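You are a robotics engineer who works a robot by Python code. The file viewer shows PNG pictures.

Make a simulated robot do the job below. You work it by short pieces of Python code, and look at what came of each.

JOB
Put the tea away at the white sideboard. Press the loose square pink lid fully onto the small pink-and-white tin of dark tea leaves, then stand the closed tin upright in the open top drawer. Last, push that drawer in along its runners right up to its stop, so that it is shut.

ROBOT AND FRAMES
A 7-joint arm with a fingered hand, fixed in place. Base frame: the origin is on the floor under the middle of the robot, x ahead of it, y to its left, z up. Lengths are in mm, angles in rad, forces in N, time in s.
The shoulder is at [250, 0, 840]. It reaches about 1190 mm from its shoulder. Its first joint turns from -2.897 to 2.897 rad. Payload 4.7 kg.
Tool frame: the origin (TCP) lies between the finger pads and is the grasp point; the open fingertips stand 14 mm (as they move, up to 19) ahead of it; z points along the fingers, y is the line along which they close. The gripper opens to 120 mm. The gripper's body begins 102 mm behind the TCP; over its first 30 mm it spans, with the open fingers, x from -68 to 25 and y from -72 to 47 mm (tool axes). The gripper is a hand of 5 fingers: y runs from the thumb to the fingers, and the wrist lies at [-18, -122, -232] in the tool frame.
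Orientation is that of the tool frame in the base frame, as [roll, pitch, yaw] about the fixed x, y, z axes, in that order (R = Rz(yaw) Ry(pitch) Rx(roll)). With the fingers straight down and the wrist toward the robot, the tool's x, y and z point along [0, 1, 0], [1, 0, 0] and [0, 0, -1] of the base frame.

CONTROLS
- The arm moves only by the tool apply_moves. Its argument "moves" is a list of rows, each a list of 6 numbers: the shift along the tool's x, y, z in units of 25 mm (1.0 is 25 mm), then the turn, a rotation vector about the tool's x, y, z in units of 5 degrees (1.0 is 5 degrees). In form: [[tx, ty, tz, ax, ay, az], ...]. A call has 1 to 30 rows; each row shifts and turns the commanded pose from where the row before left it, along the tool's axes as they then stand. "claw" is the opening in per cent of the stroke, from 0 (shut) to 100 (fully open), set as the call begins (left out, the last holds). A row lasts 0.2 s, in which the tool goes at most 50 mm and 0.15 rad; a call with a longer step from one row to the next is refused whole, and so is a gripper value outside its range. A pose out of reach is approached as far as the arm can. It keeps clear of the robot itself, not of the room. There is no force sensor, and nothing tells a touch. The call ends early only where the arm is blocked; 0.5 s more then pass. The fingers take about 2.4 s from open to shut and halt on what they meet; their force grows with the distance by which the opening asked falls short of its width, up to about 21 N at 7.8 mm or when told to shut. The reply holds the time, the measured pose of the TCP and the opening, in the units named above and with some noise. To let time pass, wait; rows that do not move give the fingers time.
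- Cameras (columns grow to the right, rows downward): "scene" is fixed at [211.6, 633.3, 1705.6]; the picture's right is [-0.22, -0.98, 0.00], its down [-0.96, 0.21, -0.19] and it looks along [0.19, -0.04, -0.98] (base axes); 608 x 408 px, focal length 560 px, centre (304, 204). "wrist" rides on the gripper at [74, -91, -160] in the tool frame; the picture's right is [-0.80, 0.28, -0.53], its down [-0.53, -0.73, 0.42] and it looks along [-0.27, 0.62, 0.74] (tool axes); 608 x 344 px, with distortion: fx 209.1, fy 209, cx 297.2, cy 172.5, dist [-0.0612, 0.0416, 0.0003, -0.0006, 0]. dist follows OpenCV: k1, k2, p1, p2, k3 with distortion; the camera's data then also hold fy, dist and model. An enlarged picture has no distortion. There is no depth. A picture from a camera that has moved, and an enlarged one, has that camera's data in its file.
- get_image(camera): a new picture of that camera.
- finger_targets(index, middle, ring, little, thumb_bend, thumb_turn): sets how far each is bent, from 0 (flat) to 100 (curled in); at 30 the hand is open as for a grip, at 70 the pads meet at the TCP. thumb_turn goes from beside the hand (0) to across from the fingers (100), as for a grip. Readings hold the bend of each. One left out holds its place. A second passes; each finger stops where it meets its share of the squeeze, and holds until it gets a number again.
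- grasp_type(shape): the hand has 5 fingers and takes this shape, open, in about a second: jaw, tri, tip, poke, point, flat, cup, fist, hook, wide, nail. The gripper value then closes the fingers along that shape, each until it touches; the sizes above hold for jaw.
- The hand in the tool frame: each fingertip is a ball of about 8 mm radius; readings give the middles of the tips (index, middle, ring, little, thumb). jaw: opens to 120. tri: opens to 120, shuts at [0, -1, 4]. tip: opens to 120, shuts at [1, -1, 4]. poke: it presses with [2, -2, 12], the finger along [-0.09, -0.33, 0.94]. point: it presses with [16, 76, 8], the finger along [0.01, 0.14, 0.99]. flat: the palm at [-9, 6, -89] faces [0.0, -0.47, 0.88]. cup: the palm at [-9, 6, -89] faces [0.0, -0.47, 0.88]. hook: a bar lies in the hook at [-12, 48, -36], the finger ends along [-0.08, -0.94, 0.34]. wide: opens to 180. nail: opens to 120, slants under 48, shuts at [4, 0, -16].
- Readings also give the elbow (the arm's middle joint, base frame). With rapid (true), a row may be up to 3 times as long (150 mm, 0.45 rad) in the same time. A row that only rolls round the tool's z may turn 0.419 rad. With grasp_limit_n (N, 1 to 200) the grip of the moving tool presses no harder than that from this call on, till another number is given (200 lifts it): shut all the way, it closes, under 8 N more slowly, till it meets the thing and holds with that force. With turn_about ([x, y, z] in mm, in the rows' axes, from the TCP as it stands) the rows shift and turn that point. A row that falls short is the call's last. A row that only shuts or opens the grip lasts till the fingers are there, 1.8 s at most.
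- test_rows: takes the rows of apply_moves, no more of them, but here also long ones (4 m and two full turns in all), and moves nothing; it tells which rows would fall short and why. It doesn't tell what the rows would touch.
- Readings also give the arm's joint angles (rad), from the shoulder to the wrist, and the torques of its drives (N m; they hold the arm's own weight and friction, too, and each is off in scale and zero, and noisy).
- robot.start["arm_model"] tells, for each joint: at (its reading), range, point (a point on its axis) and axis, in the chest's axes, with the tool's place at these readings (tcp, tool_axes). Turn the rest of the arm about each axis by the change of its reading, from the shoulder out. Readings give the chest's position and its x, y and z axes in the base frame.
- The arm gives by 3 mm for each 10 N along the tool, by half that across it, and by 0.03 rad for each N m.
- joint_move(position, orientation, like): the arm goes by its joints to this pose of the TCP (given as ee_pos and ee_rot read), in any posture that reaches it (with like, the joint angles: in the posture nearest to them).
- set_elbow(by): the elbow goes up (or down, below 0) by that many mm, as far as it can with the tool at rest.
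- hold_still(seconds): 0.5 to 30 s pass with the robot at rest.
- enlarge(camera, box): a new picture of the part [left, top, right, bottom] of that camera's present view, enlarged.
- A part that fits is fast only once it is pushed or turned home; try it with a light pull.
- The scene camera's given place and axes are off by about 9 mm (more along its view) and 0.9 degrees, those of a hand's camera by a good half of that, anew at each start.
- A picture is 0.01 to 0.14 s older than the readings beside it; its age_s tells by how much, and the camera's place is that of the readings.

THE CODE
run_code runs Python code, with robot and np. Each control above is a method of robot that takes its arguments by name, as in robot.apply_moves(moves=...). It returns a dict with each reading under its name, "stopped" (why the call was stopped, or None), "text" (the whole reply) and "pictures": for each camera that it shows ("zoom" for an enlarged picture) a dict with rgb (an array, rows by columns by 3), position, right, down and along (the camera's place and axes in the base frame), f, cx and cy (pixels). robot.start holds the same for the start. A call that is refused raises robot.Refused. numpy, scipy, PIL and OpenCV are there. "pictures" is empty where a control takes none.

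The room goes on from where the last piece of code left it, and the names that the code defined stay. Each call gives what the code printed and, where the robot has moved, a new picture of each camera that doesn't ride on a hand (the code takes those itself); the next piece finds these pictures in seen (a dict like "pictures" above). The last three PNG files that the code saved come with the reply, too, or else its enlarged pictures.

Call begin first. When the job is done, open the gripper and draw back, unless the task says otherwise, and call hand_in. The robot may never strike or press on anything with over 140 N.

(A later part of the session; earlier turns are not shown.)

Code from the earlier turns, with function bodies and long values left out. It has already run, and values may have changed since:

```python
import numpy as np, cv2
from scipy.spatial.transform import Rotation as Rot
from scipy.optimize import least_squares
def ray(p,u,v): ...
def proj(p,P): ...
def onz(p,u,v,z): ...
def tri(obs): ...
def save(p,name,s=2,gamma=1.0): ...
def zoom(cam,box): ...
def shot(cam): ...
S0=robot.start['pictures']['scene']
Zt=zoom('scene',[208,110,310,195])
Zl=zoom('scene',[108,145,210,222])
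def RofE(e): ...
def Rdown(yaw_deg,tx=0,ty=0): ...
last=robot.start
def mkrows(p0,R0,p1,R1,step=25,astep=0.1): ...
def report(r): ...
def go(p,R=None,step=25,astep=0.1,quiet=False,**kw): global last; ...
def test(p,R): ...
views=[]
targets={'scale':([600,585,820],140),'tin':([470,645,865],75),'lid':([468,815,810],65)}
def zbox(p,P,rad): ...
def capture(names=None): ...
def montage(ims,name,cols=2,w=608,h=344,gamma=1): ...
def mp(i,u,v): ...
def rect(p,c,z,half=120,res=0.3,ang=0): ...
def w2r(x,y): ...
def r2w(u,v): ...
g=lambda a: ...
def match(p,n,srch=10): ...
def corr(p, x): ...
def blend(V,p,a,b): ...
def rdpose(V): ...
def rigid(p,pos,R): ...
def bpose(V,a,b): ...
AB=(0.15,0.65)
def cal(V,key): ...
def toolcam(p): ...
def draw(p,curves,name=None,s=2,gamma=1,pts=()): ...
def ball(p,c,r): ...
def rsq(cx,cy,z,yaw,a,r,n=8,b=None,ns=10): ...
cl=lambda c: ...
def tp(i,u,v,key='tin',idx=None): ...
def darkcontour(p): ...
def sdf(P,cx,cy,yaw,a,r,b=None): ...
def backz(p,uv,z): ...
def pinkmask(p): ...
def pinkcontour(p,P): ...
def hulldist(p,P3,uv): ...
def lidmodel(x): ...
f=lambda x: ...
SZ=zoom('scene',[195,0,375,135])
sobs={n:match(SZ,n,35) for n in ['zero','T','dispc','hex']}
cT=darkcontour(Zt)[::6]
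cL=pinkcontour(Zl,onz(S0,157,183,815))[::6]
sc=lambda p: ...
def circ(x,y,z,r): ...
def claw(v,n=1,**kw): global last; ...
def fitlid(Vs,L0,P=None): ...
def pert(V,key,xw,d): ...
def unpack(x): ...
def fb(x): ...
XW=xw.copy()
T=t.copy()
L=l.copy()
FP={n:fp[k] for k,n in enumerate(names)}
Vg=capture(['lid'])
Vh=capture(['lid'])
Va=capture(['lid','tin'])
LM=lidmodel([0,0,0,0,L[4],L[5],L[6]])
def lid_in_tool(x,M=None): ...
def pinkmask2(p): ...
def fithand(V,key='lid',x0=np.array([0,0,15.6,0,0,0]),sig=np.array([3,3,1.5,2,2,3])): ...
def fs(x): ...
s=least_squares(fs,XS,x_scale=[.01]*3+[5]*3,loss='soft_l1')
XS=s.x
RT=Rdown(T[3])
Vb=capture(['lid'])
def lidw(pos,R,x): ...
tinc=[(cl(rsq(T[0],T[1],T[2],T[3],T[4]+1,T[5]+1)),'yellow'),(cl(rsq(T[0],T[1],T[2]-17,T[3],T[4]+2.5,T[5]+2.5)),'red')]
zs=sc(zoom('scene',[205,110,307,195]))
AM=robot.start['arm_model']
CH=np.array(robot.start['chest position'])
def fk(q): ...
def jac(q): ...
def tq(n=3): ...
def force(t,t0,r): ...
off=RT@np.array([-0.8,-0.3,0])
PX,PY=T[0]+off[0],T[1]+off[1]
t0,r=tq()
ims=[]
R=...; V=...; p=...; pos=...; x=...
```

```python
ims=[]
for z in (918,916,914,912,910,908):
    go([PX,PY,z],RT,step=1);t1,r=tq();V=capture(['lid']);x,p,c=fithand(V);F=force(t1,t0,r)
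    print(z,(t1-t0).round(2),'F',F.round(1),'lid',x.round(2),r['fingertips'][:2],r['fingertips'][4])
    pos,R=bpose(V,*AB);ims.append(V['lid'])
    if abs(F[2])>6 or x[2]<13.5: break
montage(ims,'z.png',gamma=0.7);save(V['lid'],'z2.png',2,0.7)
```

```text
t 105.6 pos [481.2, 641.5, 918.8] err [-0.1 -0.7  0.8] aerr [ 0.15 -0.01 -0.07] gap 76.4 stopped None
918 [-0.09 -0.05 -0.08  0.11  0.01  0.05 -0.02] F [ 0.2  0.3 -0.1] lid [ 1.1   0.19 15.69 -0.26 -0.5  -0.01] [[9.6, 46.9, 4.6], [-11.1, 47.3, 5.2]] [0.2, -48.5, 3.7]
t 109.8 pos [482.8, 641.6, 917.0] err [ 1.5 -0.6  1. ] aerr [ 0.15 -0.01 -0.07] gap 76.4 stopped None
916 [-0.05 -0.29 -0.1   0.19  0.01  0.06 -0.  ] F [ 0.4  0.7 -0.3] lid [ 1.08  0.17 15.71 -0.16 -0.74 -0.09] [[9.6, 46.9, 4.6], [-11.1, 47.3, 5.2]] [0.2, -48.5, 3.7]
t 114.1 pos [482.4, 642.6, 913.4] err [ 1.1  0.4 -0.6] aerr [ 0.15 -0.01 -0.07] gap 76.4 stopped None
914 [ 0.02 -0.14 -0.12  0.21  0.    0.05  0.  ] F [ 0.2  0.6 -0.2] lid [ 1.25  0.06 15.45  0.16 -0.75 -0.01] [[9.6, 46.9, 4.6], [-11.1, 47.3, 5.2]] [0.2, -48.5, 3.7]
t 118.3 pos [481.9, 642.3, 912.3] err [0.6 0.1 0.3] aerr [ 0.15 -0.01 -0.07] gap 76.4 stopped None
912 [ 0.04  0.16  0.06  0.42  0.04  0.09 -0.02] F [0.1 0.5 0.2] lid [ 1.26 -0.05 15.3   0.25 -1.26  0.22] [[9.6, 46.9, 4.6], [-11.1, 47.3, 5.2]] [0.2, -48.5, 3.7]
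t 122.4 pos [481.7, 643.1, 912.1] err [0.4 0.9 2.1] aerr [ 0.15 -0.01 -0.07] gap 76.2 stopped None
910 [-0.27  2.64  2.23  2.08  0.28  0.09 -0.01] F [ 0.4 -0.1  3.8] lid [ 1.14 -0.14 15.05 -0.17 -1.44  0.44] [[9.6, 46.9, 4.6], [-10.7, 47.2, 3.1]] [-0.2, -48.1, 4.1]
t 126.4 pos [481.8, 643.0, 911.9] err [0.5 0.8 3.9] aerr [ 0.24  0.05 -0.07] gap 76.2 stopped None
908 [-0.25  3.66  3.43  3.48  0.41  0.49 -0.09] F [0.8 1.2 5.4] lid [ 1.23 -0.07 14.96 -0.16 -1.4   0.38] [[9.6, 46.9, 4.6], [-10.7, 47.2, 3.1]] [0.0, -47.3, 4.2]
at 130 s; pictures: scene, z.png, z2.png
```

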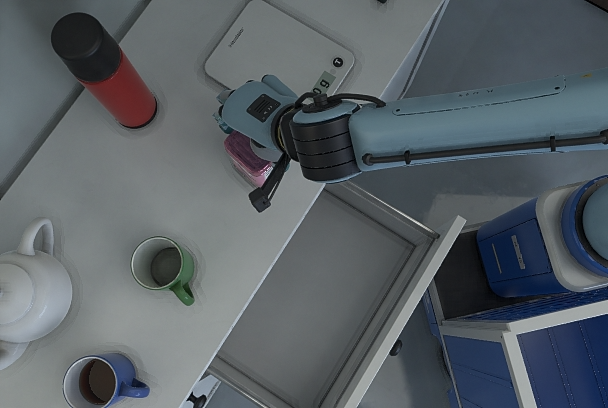

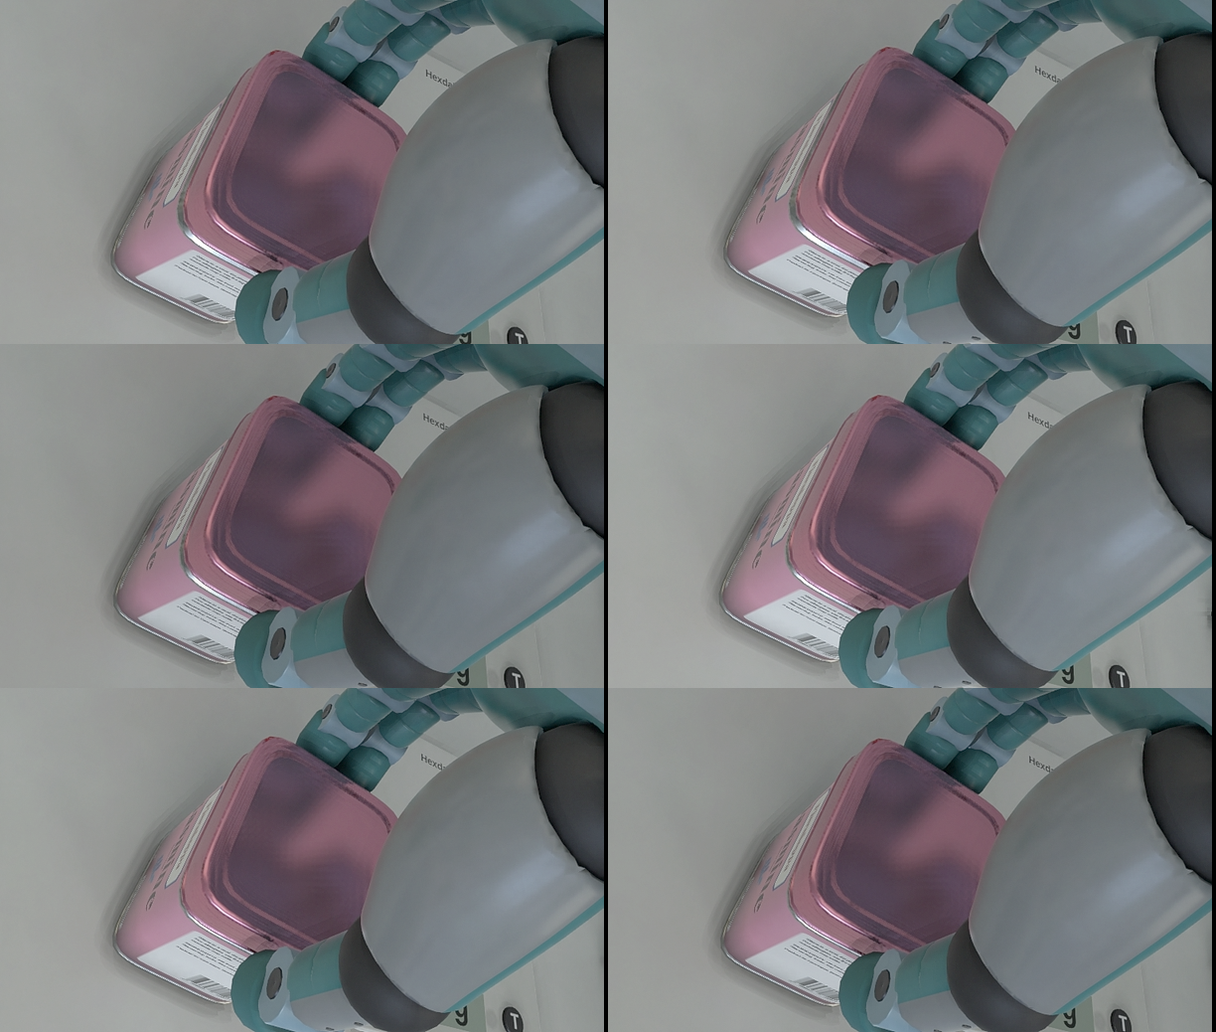

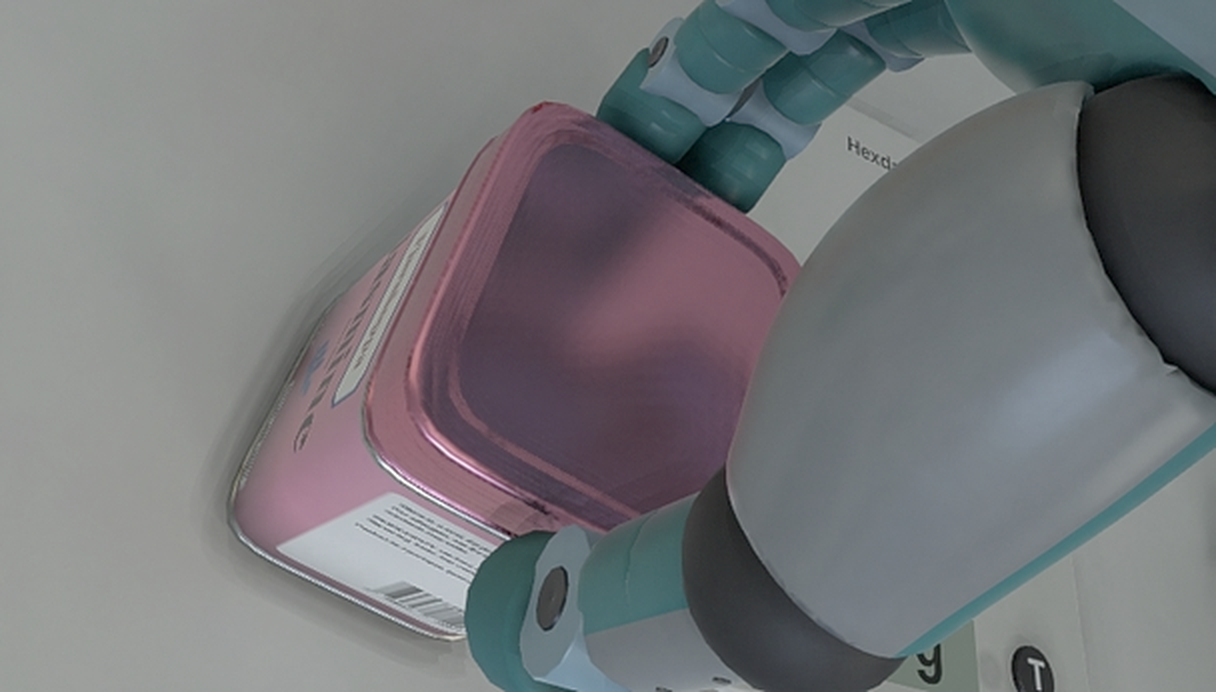

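```python
go([PX,PY,911],RT,step=1);claw(84,n=5);go([PX,PY,990],RT,step=12)
targets['tin']=([T[0],T[1],890],55)
SP=[([520,480,1020],Rdown(45,-30,0)),([470,560,960],Rdown(40,-40,0))]
pre=[]
for p,R in SP:
    print(test(p,R).split('\n')[0]);go(p,R);pre.append(capture(['tin']))
save(pre[0]['tin'],'z.png',2,0.8);save(pre[1]['tin'],'z2.png',2,0.8)
zpre=zoom('scene',[208,110,310,195]);save(zpre,'z3.png',2,0.8)
```

```text
t 130.6 pos [481.7, 642.7, 912.0] err [0.4 0.5 1. ] aerr [ 0.24  0.05 -0.07] gap 76.2 stopped None
claw 84 gap 101.8 bend [36.0, 36.0, 95.0, 96.0, 36.0, 98.0] tips [[9.7, 59.8, 5.1], [-9.6, 58.6, 5.7], [-30.3, -7.1, -65.7], [-42.5, -9.8, -73.5], [-0.2, -59.6, 4.5]]
t 134.8 pos [481.1, 640.5, 990.3] err [-0.2 -1.7  0.3] aerr [ 0.15 -0.01 -0.07] gap 101.8 stopped None
every row is in reach
t 136.7 pos [521.1, 479.9, 1020.5] err [ 1.1 -0.1  0.5] aerr [-0.16 -0.16  0.1 ] gap 101.8 stopped None
every row is in reach
t 140.3 pos [470.1, 559.3, 960.2] err [ 0.1 -0.7  0.2] aerr [-0.23 -0.08 -0.05] gap 101.8 stopped None
at 142 s; pictures: scene, z.png, z2.png, z3.png
```

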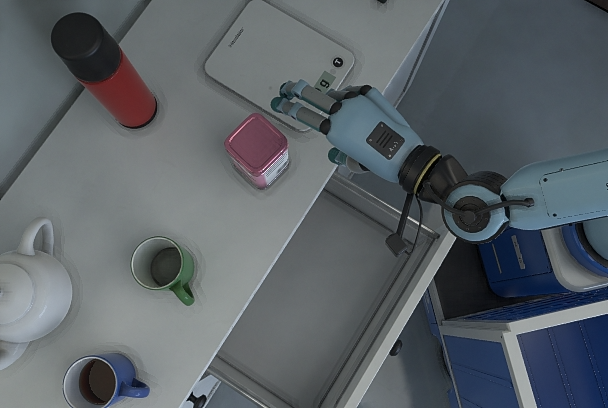

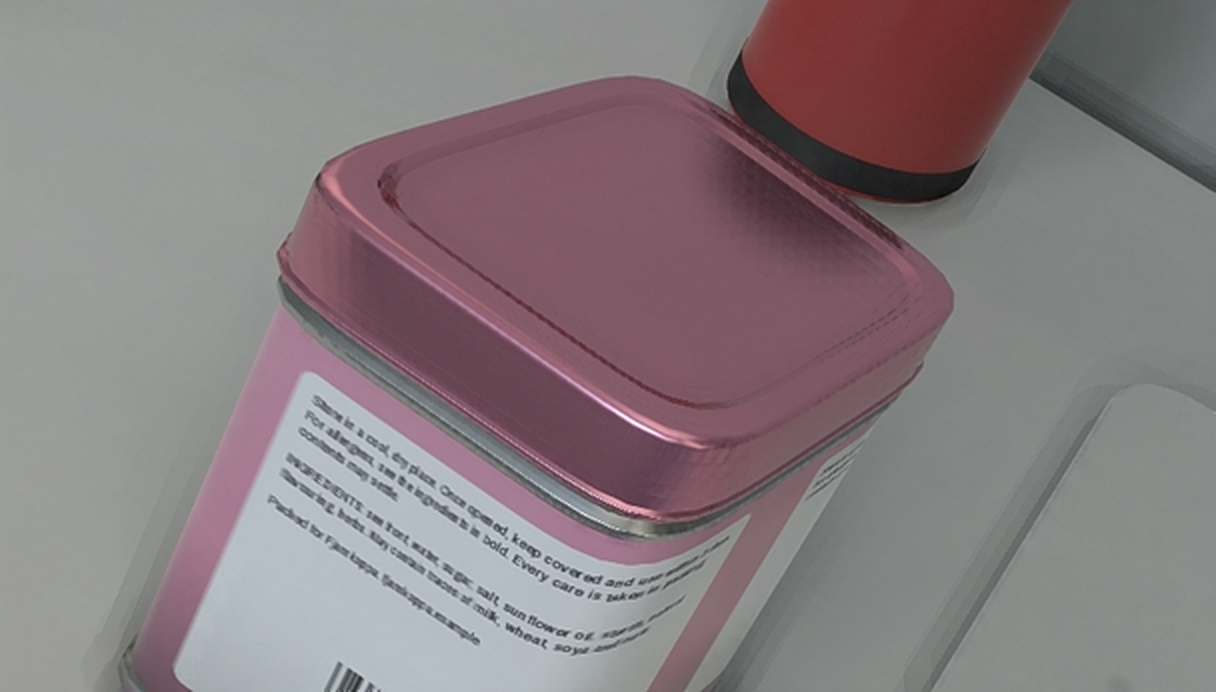

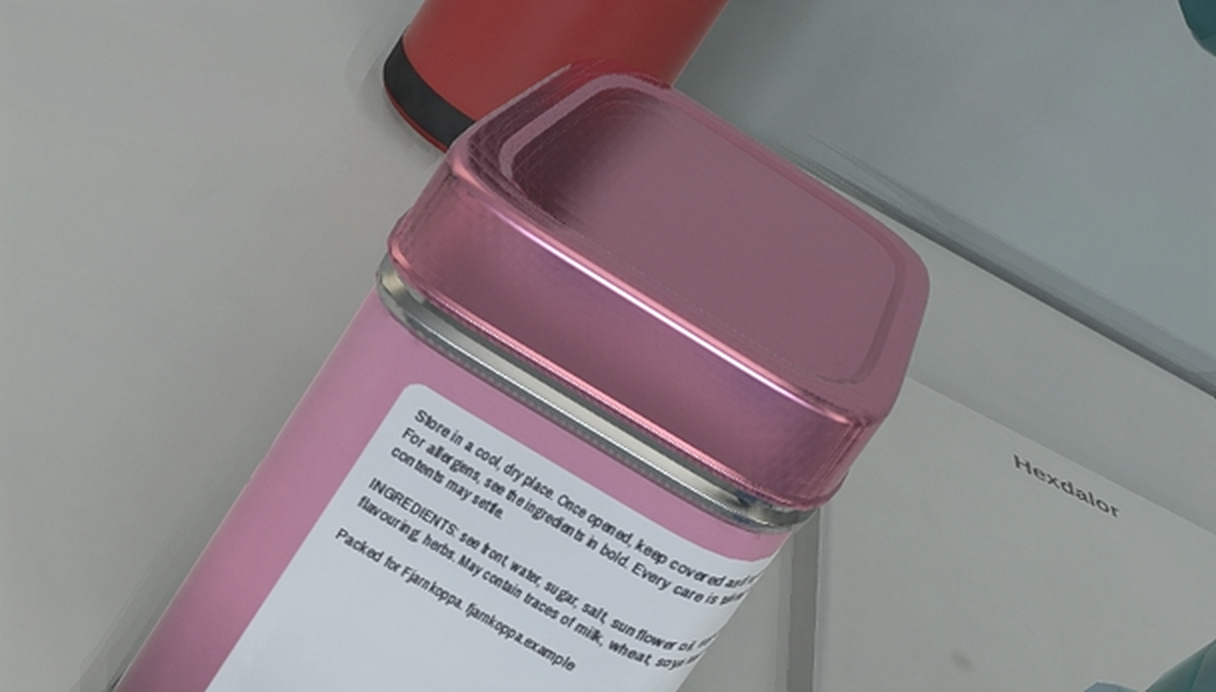

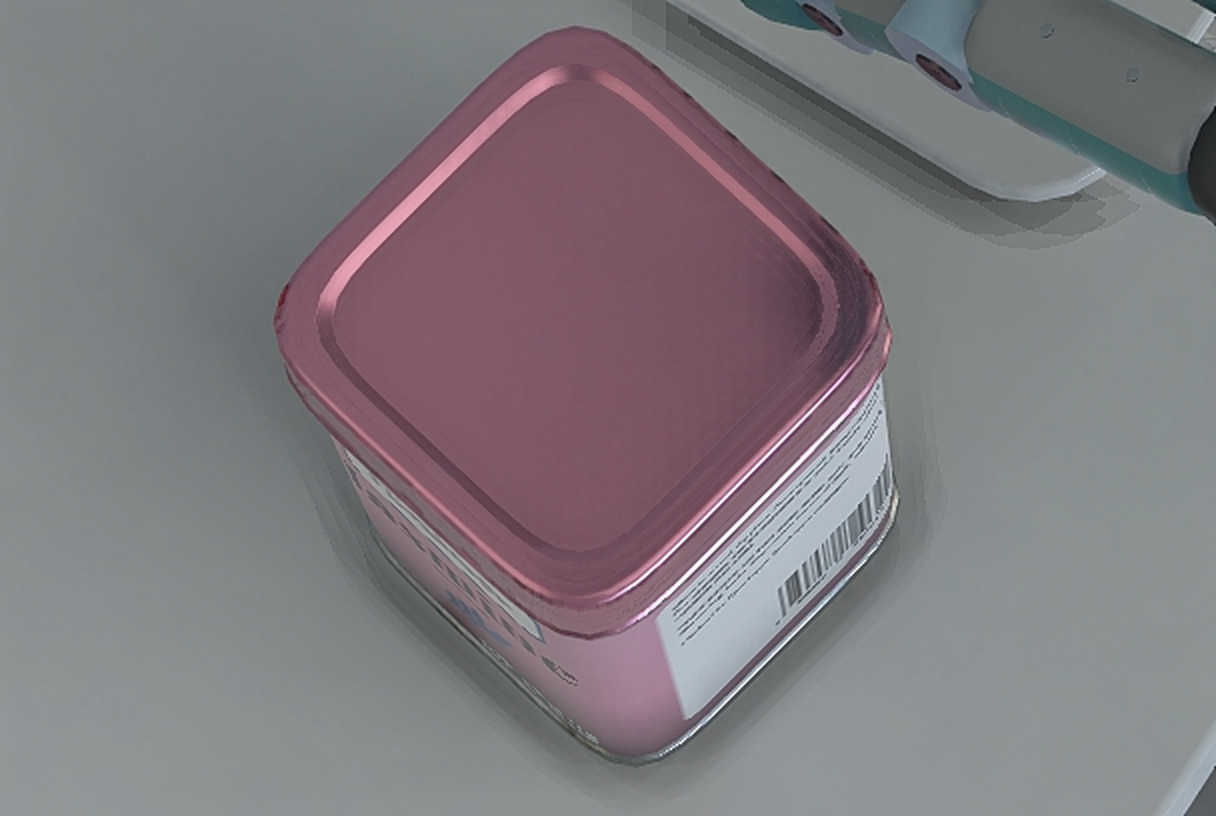

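```python
go([470,580,1000],RT)
r=robot.grasp_type(shape='poke');print(r['fingertips'],r['bend'])
tip=np.array(r['fingertips'][0]);o=RT@np.array([tip[0],tip[1],0])
QX,QY=T[0]-o[0],T[1]-o[1]
go([QX,QY,990],RT);go([QX,QY,932],RT,step=8);go([QX,QY,930],RT,step=1);t0,r=tq()
ims=[shot('wrist')]
for z in (927,925,923,920,917):
    go([QX,QY,z],RT,step=1);t1,r=tq(2);F=force(t1,t0,r)
    print(z,'F',F.round(1),r['fingertips'][0],r['bend'])
    ims.append(zoom('wrist',[200,140,400,300]))
    if abs(F[2])>25 or np.hypot(*F[:2])>8: break
montage(ims,'z.png',gamma=0.7)
```

```text
t 144.4 pos [470.2, 579.4, 1000.5] err [ 0.2 -0.6  0.5] aerr [-0.13  0.09  0.28] gap 101.8 stopped None
[[2.3, 5.9, 4.5], [-11.0, -3.8, -50.9], [-29.9, -8.7, -59.3], [-45.5, -9.4, -67.2], [14.1, -1.9, -44.6]] [68.0, 90.0, 92.0, 92.0, 100.0, 93.0]
t 147.2 pos [479.4, 638.3, 989.8] err [ 1.9  0.5 -0.2] aerr [-0.13  0.09  0.28] gap 0.1 stopped None
t 149.3 pos [478.4, 636.1, 932.8] err [ 0.9 -1.7  0.8] aerr [-0.13  0.09  0.28] gap 0.1 stopped None
t 149.9 pos [479.2, 637.3, 931.7] err [ 1.7 -0.5  1.7] aerr [-0.07 -0.    0.28] gap 0.1 stopped None
t 152.6 pos [477.3, 638.5, 927.8] err [-0.2  0.7  0.8] aerr [0.03 0.06 0.28] gap 0.1 stopped None
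927 F [-0.7 -0.5  2.6] [3.0, -0.1, 3.9] [71.0, 93.0, 95.0, 96.0, 100.0, 100.0]
t 154.6 pos [477.1, 638.2, 928.0] err [-0.4  0.4  3. ] aerr [0.12 0.12 0.22] gap 0.1 stopped None
925 F [-1.1  0.3  6.6] [3.1, 1.9, 3.9] [71.0, 93.0, 95.0, 96.0, 100.0, 100.0]
t 156.3 pos [477.3, 638.5, 927.9] err [-0.2  0.7  4.9] aerr [0.26 0.13 0.22] gap 0.1 stopped None
923 F [-1.1 -1.6  9.5] [3.5, 0.1, 4.4] [71.0, 93.0, 95.0, 96.0, 100.0, 100.0]
t 158.5 pos [477.9, 638.1, 928.2] err [0.4 0.3 8.2] aerr [0.37 0.07 0.28] gap 0.1 stopped None
920 F [-1.7 -1.3 15. ] [2.7, -0.6, 4.0] [71.0, 93.0, 95.0, 96.0, 100.0, 100.0]
t 160.2 pos [477.6, 638.0, 928.6] err [ 0.1  0.2 11.6] aerr [0.53 0.04 0.27] gap 0.1 stopped None
917 F [-1.  -1.6 19.7] [2.7, -0.6, 4.0] [71.0, 93.0, 95.0, 96.0, 100.0, 100.0]
at 161 s; pictures: scene, z.png
```

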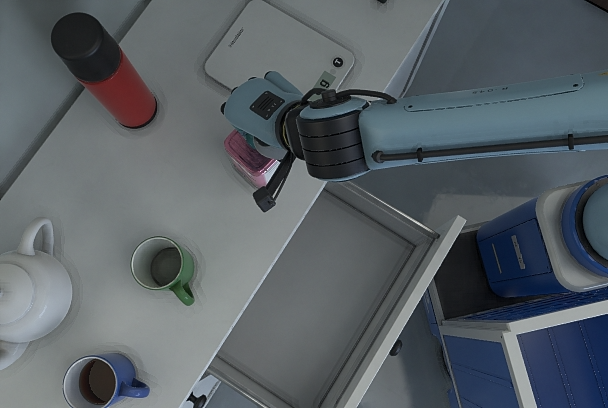

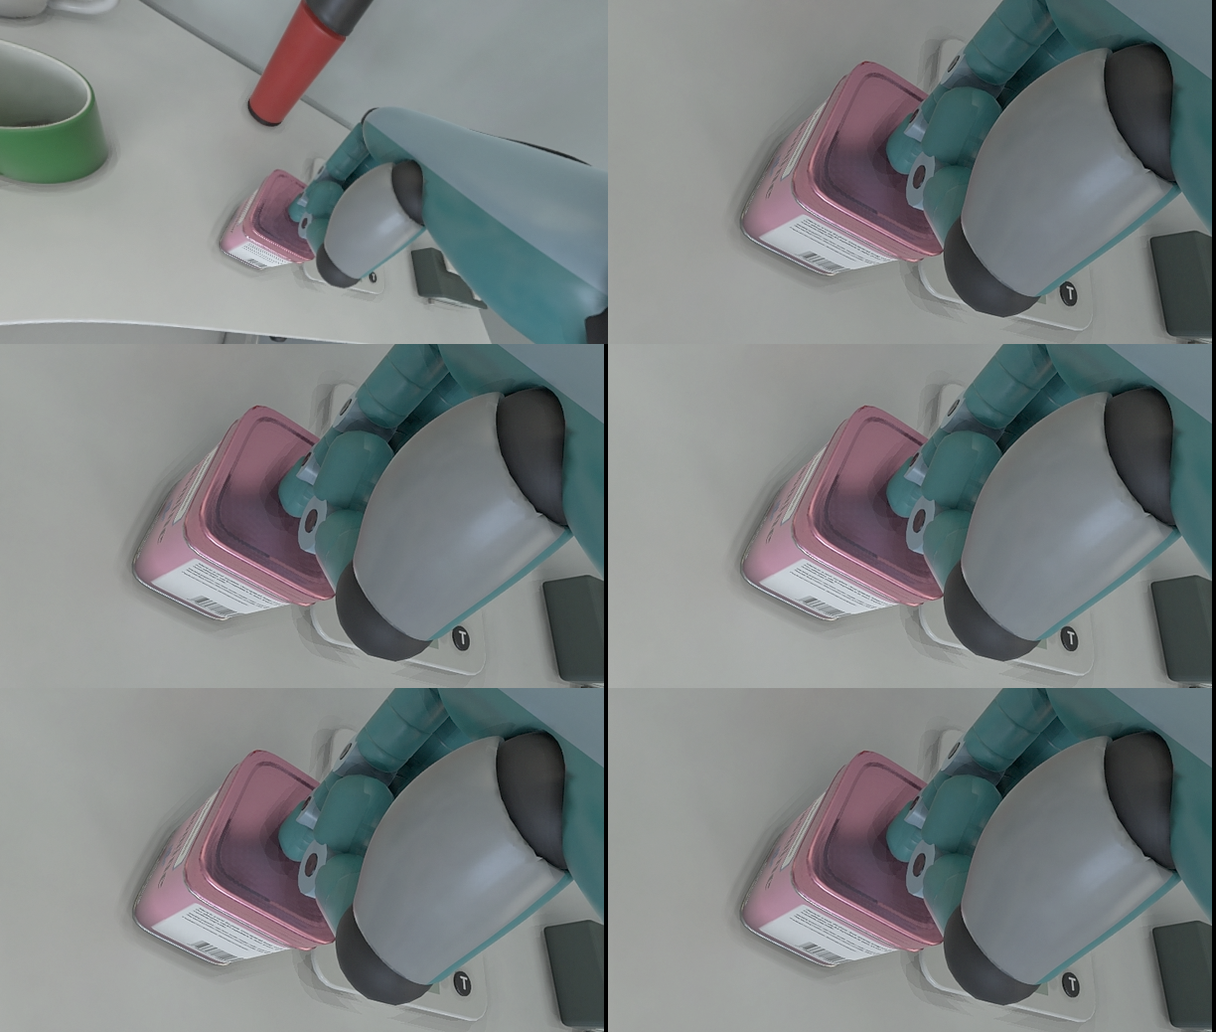

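```python
go([QX,QY,935],RT,step=3)
o=RT@np.array([2.8,0,0]);QX,QY=T[0]-o[0],T[1]-o[1]
go([QX,QY,935],RT,step=3);go([QX,QY,931],RT,step=1);t0,r=tq()
ims=[]
for z in (926,920,915,911,908,905):
    go([QX,QY,z],RT,step=1.5);t1,r=tq(2);F=force(t1,t0,r)
    print(z,'F',F.round(1),r['fingertips'][0],r['bend'][0],r['ee_pos'])
    ims.append(zoom('wrist',[215,160,335,280]))
    if abs(F[2])>45 or np.hypot(*F[:2])>10: break
go([QX,QY,935],RT,step=3);go([QX,QY,990],RT)
montage(ims,'z.png',gamma=0.7)
```

```text
t 163.0 pos [477.2, 638.8, 936.8] err [-0.3  1.   1.8] aerr [-0.05  0.08  0.33] gap 0.1 stopped None
t 163.9 pos [482.6, 638.9, 935.3] err [-0.  -1.8  0.3] aerr [-0.12  0.17  0.33] gap 0.1 stopped None
t 164.8 pos [482.0, 640.1, 932.3] err [-0.6 -0.6  1.3] aerr [-0.12  0.17  0.33] gap 0.1 stopped None
t 167.6 pos [482.8, 642.0, 928.9] err [0.2 1.3 2.9] aerr [0.17 0.16 0.22] gap 0.1 stopped None
926 F [0.3 1.  3.6] [3.5, 0.1, 3.9] 71.0 [482.7, 641.7, 928.7]
t 169.8 pos [484.9, 641.3, 928.4] err [2.3 0.6 8.4] aerr [0.27 0.01 0.22] gap 0.1 stopped None
920 F [ 0.9 -1.9 13.3] [3.2, -0.6, 3.0] 71.0 [483.5, 640.2, 928.6]
t 171.7 pos [483.7, 640.2, 928.7] err [ 1.1 -0.5 13.7] aerr [0.69 0.01 0.22] gap 0.1 stopped None
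915 F [ 0.4 -0.5 20.4] [3.3, 0.4, 3.0] 71.0 [483.7, 640.2, 928.7]
t 173.9 pos [483.6, 641.6, 928.1] err [ 1.   0.9 17.1] aerr [ 0.83 -0.1   0.1 ] gap 0.1 stopped None
911 F [ 3.  -1.  26.1] [3.4, -2.8, 2.9] 71.0 [483.6, 641.7, 928.2]
t 175.6 pos [483.2, 641.5, 928.4] err [ 0.6  0.8 20.4] aerr [ 0.97 -0.21  0.21] gap 0.1 stopped None
908 F [ 0.7 -1.7 30.8] [3.2, -1.2, 3.0] 71.0 [483.8, 641.5, 928.1]
t 177.5 pos [483.6, 641.4, 927.6] err [ 1.   0.7 22.6] aerr [ 1.32 -0.11  0.15] gap 0.1 stopped None
905 F [-0.6 -4.6 37.5] [4.2, -0.9, 3.7] 72.0 [483.9, 641.6, 928.1]
t 181.1 pos [483.6, 640.8, 937.4] err [1.  0.1 2.4] aerr [-0.04  0.16  0.16] gap 0.1 stopped None
t 182.2 pos [481.4, 640.2, 990.7] err [-1.2 -0.5  0.7] aerr [0.06 0.22 0.16] gap 0.1 stopped None
at 182 s; pictures: scene, z.png
```

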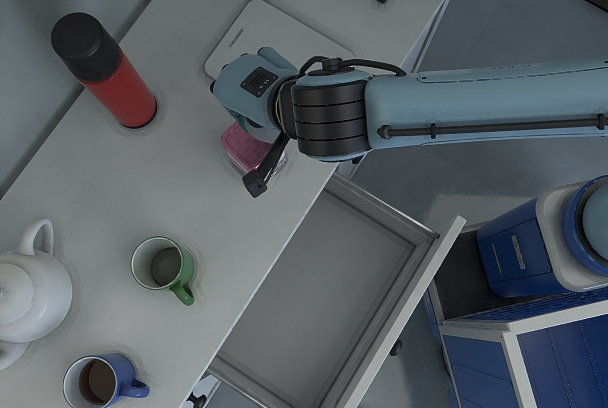

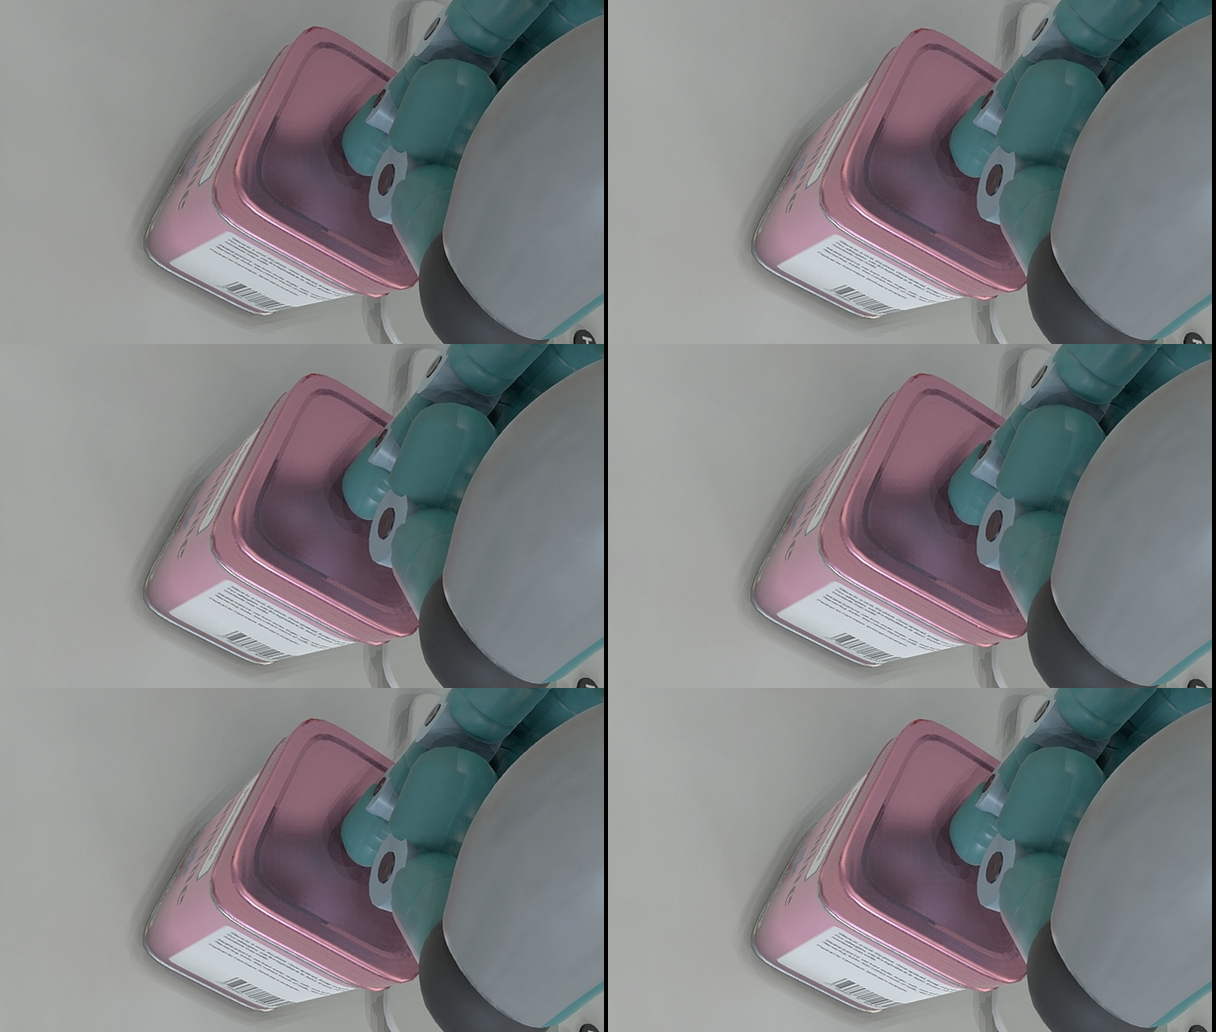

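```python
post=[]
for p,R in SP:
    go(p,R);post.append(capture(['tin']))
def faceview(V,key,c,yaw,a=38,z0=860,z1=925,res=0.1,side=-1):
    p=cal(V,key);y=np.array([np.cos(np.radians(yaw)),np.sin(np.radians(yaw)),0]);x=np.array([y[1],-y[0],0])
    u=np.arange(-45,45,res);v=np.arange(z1,z0,-res);U,Vv=np.meshgrid(u,v)
    P=np.array([c[0],c[1],0])+side*a*y+np.outer(U.ravel(),x)+np.outer(Vv.ravel(),[0,0,1])
    uv=proj(p,P).astype(np.float32);im=cv2.remap(p['rgb'],uv[:,0].reshape(U.shape),uv[:,1].reshape(U.shape),cv2.INTER_CUBIC)
    for zz in range(int(np.ceil(z0/5)*5),int(z1),5):
        j=int((z1-zz)/res);cv2.line(im,(0,j),(25,j),(255,255,0),1);cv2.putText(im,str(zz),(28,j+4),0,0.45,(255,255,0))
    return im
montage([faceview(V,'tin',T,T[3],z0=875,z1=920) for V in (views[5],pre[1],post[1])],'z.png',1,900,450,gamma=0.8)
save(post[1]['tin'],'z2.png',2,0.8)
```

```text
t 184.2 pos [520.1, 480.7, 1020.4] err [0.1 0.7 0.4] aerr [-0.08  0.16  0.16] gap 0.1 stopped None
t 187.8 pos [470.4, 558.5, 961.3] err [ 0.4 -1.5  1.3] aerr [-0.13  0.16 -0.05] gap 0.1 stopped None
at 190 s; pictures: scene, z.png, z2.png
```

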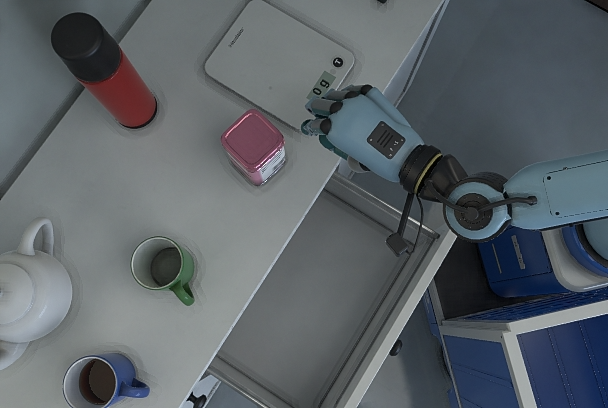

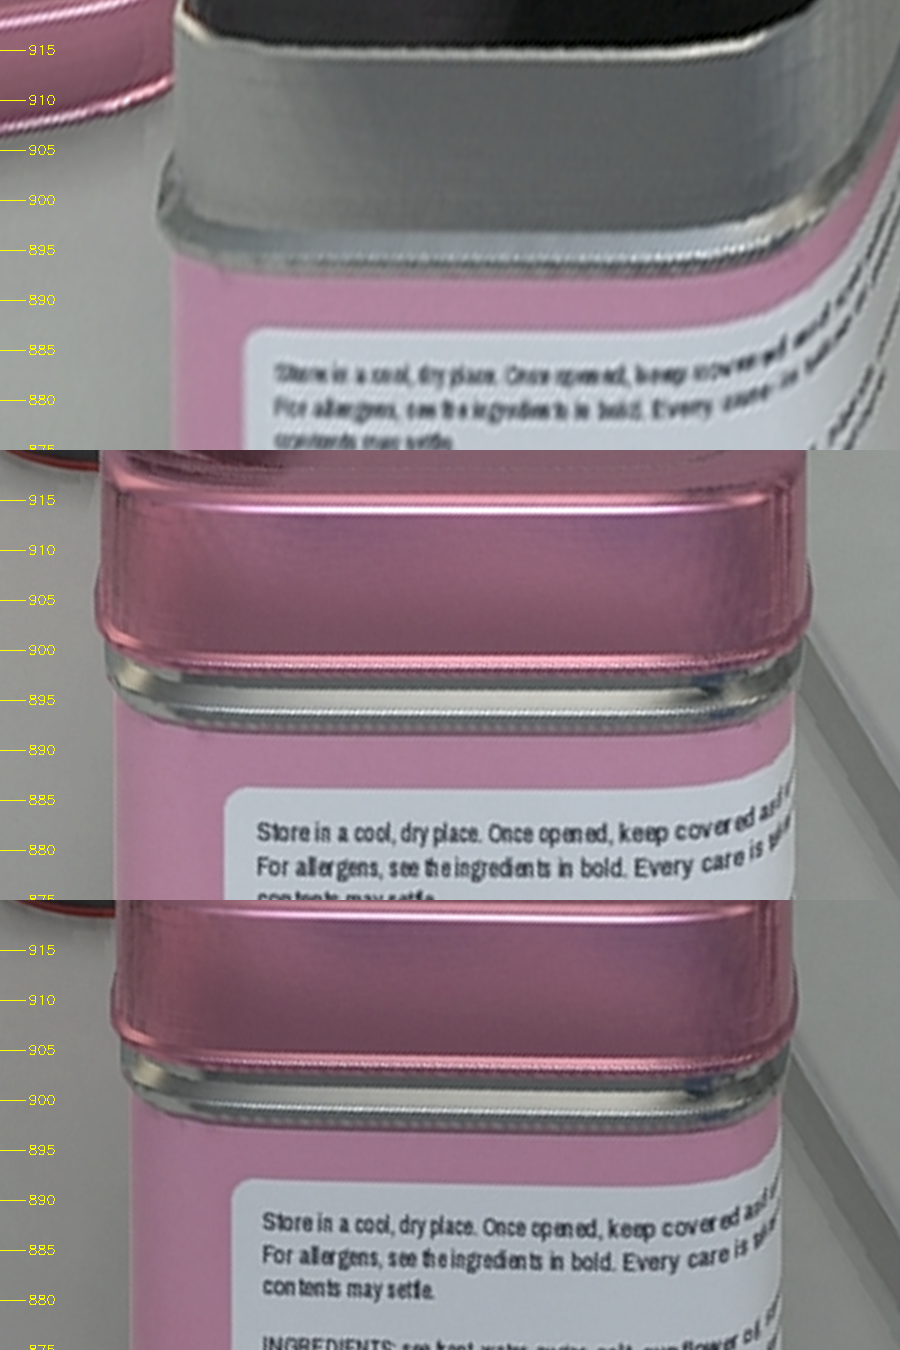

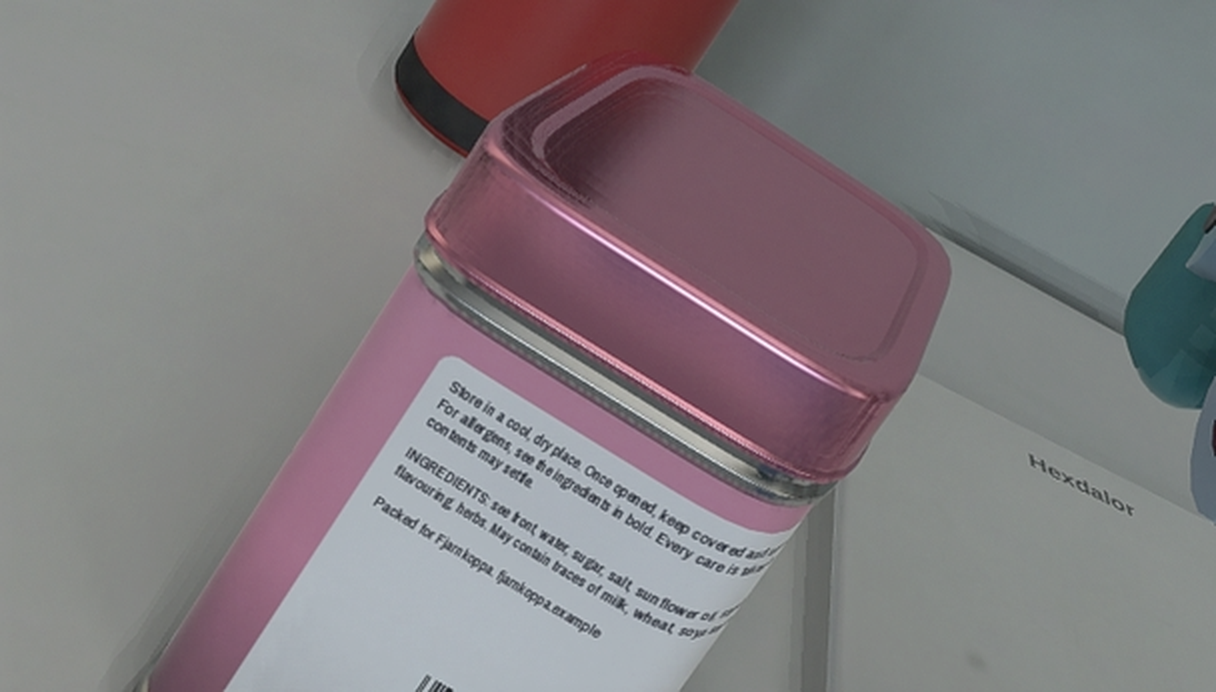

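```python
def topmodel(x,zb=897.0): return lidmodel([x[0],x[1],zb,x[2],L[4],L[5],L[6]])
def lidcont(p,x,zb):
    m=pinkmask2(p);mm=np.zeros_like(m);q=proj(p,topmodel(x,zb));cv2.fillConvexPoly(mm,cv2.convexHull(q.astype(np.int32)),1)
    mm=cv2.dilate(mm,np.ones((41,41),np.uint8));cs,_=cv2.findContours(m*mm,cv2.RETR_EXTERNAL,cv2.CHAIN_APPROX_NONE)
    return max(cs,key=cv2.contourArea)[:,0,:].astype(float)[::3]
def fittop(ps,x0,zb=897.0,fitz=False):
    x=np.r_[x0[:3],zb].astype(float)
    for th in (8,3,1.5):
        C=[]
        for p in ps:
            c=lidcont(p,x,x[3]);C.append((p,c[abs(hulldist(p,topmodel(x,x[3]),c))<th]))
        f=lambda x:np.r_[np.concatenate([hulldist(p,topmodel(x,x[3]),c) for p,c in C]),(x[3]-zb)*(0.01 if fitz else 100)]
        x=least_squares(f,x,loss='cauchy',f_scale=th/5,diff_step=1e-5).x
    return x
zpost=zoom('scene',[205,105,307,190])
print('pre',fittop([sc(zpre),cal(pre[0],'tin'),cal(pre[1],'tin')],[T[0],T[1],T[3]],fitz=True))
T2=fittop([sc(zpost),cal(post[0],'tin'),cal(post[1],'tin')],[T[0]+5,T[1]+3,T[3]],fitz=True);print('post',T2)
def tcur(x,zb): return [(cl(rsq(x[0],x[1],zb,x[2],L[4],L[5])),'lime'),(cl(rsq(x[0],x[1],zb+L[6],x[2],L[4]-1.2,L[5]-1.2)),'cyan'),(cl(rsq(x[0],x[1],zb-97.6,x[2],38,16)),'yellow')]
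out=[draw(sc(zpost),tcur(T2,T2[3]),s=1),draw(cal(post[0],'tin'),tcur(T2,T2[3]),s=1)]
for k,(pp,tl) in {0:([482.7,641.2,928.7],.1),5:([483.6,641.4,928.1],1.3)}.items():
    q=corr(rigid(ims[k],np.array(pp),Rot.from_euler('x',tl,degrees=True).as_matrix()@RT),XW);out.append(draw(q,tcur([T[0],T[1],T[3]],897),s=1))
montage(out,'z.png',2,608,408,gamma=0.8)
```

```text
pre [480.487 643.031  34.135 897.611]
post [487.924 647.331  32.197 897.41 ]
at 190 s; pictures: z.png
```

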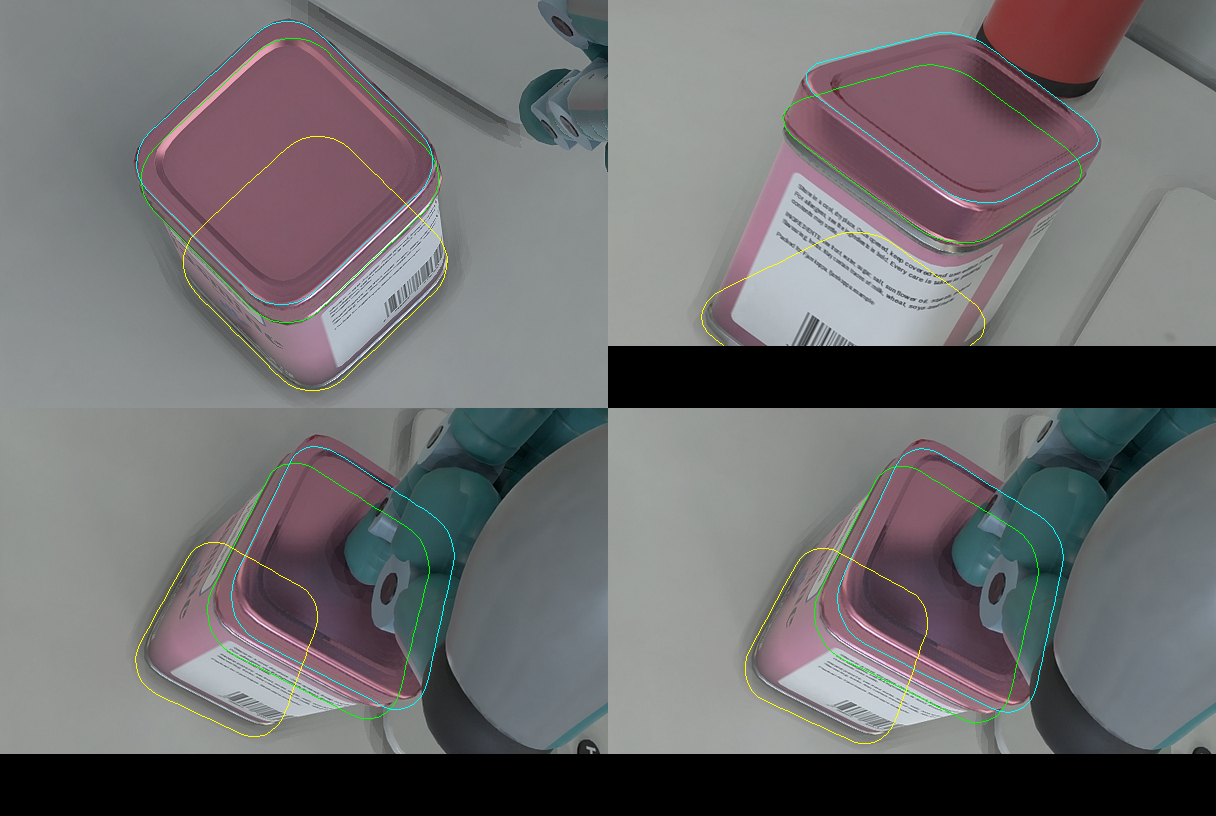

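```python
RT2=Rdown(T2[2])
go([470,580,1000],RT2)
r=robot.grasp_type(shape='tri');claw(84,n=3)
go([T2[0],T2[1],990],RT2);go([T2[0],T2[1],913],RT2,step=10)
claw(68);claw(0,n=6,grasp_limit_n=10);t0,r=tq()
targets['tin']=([T2[0],T2[1],890],75)
V1=capture(['tin']);s1=zoom('scene',[205,115,307,200])
go([T2[0],T2[1],921],RT2,step=1.5);t1,r=tq();print('F',force(t1,t0,r),r['finger_gap'])
V2=capture(['tin']);s2=zoom('scene',[205,115,307,200])
montage([V1['tin'],V2['tin'],s1,s2],'z.png',2,608,408,gamma=0.8)
```

```text
t 191.9 pos [470.2, 579.2, 1001.1] err [ 0.2 -0.8  1.1] aerr [-0.09  0.25  0.24] gap 0.1 stopped None
claw 84 gap 99.2 bend [37.0, 37.0, 95.0, 96.0, 37.0, 98.0] tips [[9.8, 59.0, 4.5], [-10.2, 59.3, 4.2], [-29.8, -8.3, -66.0], [-44.2, -10.5, -73.0], [-0.1, -60.3, 3.9]]
t 195.3 pos [487.4, 648.4, 991.3] err [-0.5  1.1  1.3] aerr [-0.19  0.19  0.24] gap 99.7 stopped None
t 197.3 pos [488.1, 647.0, 913.8] err [ 0.2 -0.3  0.8] aerr [-0.03  0.16  0.24] gap 99.7 stopped None
claw 68 gap 82.9 bend [43.0, 42.0, 95.0, 96.0, 42.0, 99.0] tips [[10.8, 50.0, 5.2], [-9.9, 50.5, 4.1], [-30.0, -9.0, -65.9], [-43.1, -9.5, -72.7], [0.1, -51.5, 3.6]]
claw 0 gap 77.2 bend [44.0, 44.0, 100.0, 100.0, 44.0, 99.0] tips [[9.4, 47.2, 5.2], [-10.3, 46.4, 5.2], [-30.9, -7.7, -77.1], [-44.2, -8.1, -83.1], [0.0, -47.9, 4.2]]
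t 205.3 pos [488.2, 647.6, 921.5] err [0.3 0.3 0.5] aerr [-0.21  0.11  0.13] gap 77.0 stopped None
F [ 0.064 -0.462 -2.947] 76.3
at 209 s; pictures: scene, z.png
```

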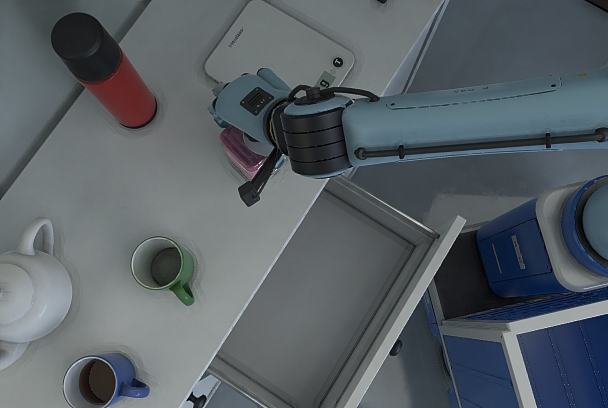

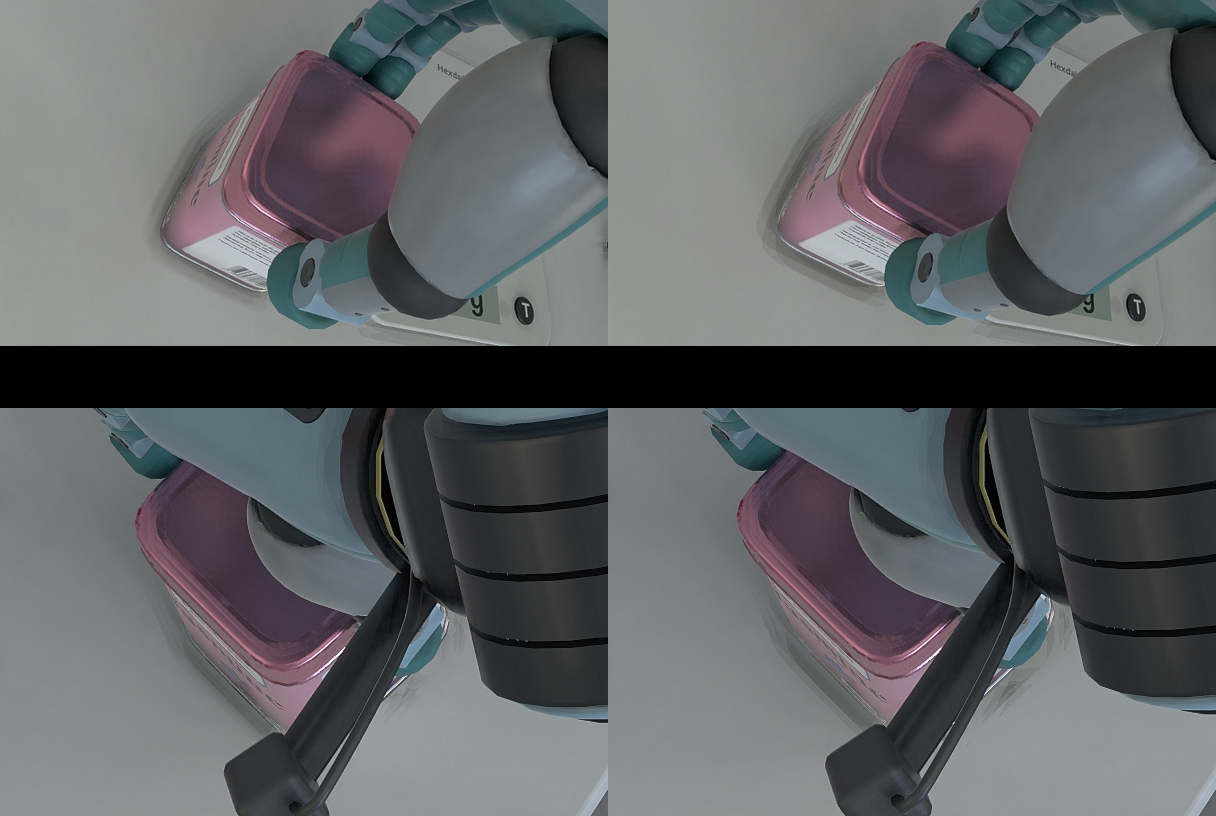

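```python
go([T2[0],T2[1],912.5],RT2,step=1.5);claw(84,n=5);go([T2[0],T2[1],1000],RT2,step=12)
dv=[]
for p,R in [([380,560,1000],Rdown(45)),([340,500,950],Rdown(70)),([280,600,950],Rdown(60,15,0))]:
    t=test(p,R);print(t.split('\n')[0])
    if 'every row is in reach' in t:
        go(p,R);dv.append(capture([' ']));print(last['joint angles'],last['elbow'])
for i,V in enumerate(dv): save(V['full'],f'd{i}.png',2,0.8)
```

```text
t 210.4 pos [489.0, 647.5, 915.5] err [1.1 0.2 3. ] aerr [-0.15  0.02  0.13] gap 77.7 stopped None
claw 84 gap 101.7 bend [36.0, 37.0, 95.0, 96.0, 36.0, 98.0] tips [[11.6, 59.1, 4.7], [-10.0, 58.4, 5.0], [-30.1, -7.8, -65.8], [-43.0, -10.0, -73.8], [-0.2, -59.6, 3.6]]
t 214.7 pos [487.8, 647.2, 1000.5] err [-0.1 -0.1  0.5] aerr [-0.15  0.02  0.13] gap 101.7 stopped None
every row is in reach
t 216.4 pos [378.5, 560.3, 1001.1] err [-1.5  0.3  1.1] aerr [-0.1  -0.23 -0.07] gap 101.7 stopped None
[-1.452, -0.201, 0.379, 1.669, -0.532, 0.838, 0.935] [252.9, 33.9, 1310.1]
every row is in reach
t 220.0 pos [339.9, 499.6, 950.8] err [-0.1 -0.4  0.8] aerr [-0.28 -0.33 -0.2 ] gap 101.7 stopped None
[-1.407, -0.361, 0.408, 1.913, -0.223, 0.555, 0.337] [243.1, -29.9, 1306.8]
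every row is in reach
t 223.5 pos [279.7, 598.7, 951.0] err [-0.3 -1.3  1. ] aerr [-0.28 -0.17 -0.23] gap 101.7 stopped None
[-1.545, -0.007, 0.335, 1.557, -0.232, 0.934, 0.607] [250.7, 114.8, 1301.7]
at 226 s; pictures: scene, d0.png, d1.png, d2.png
```

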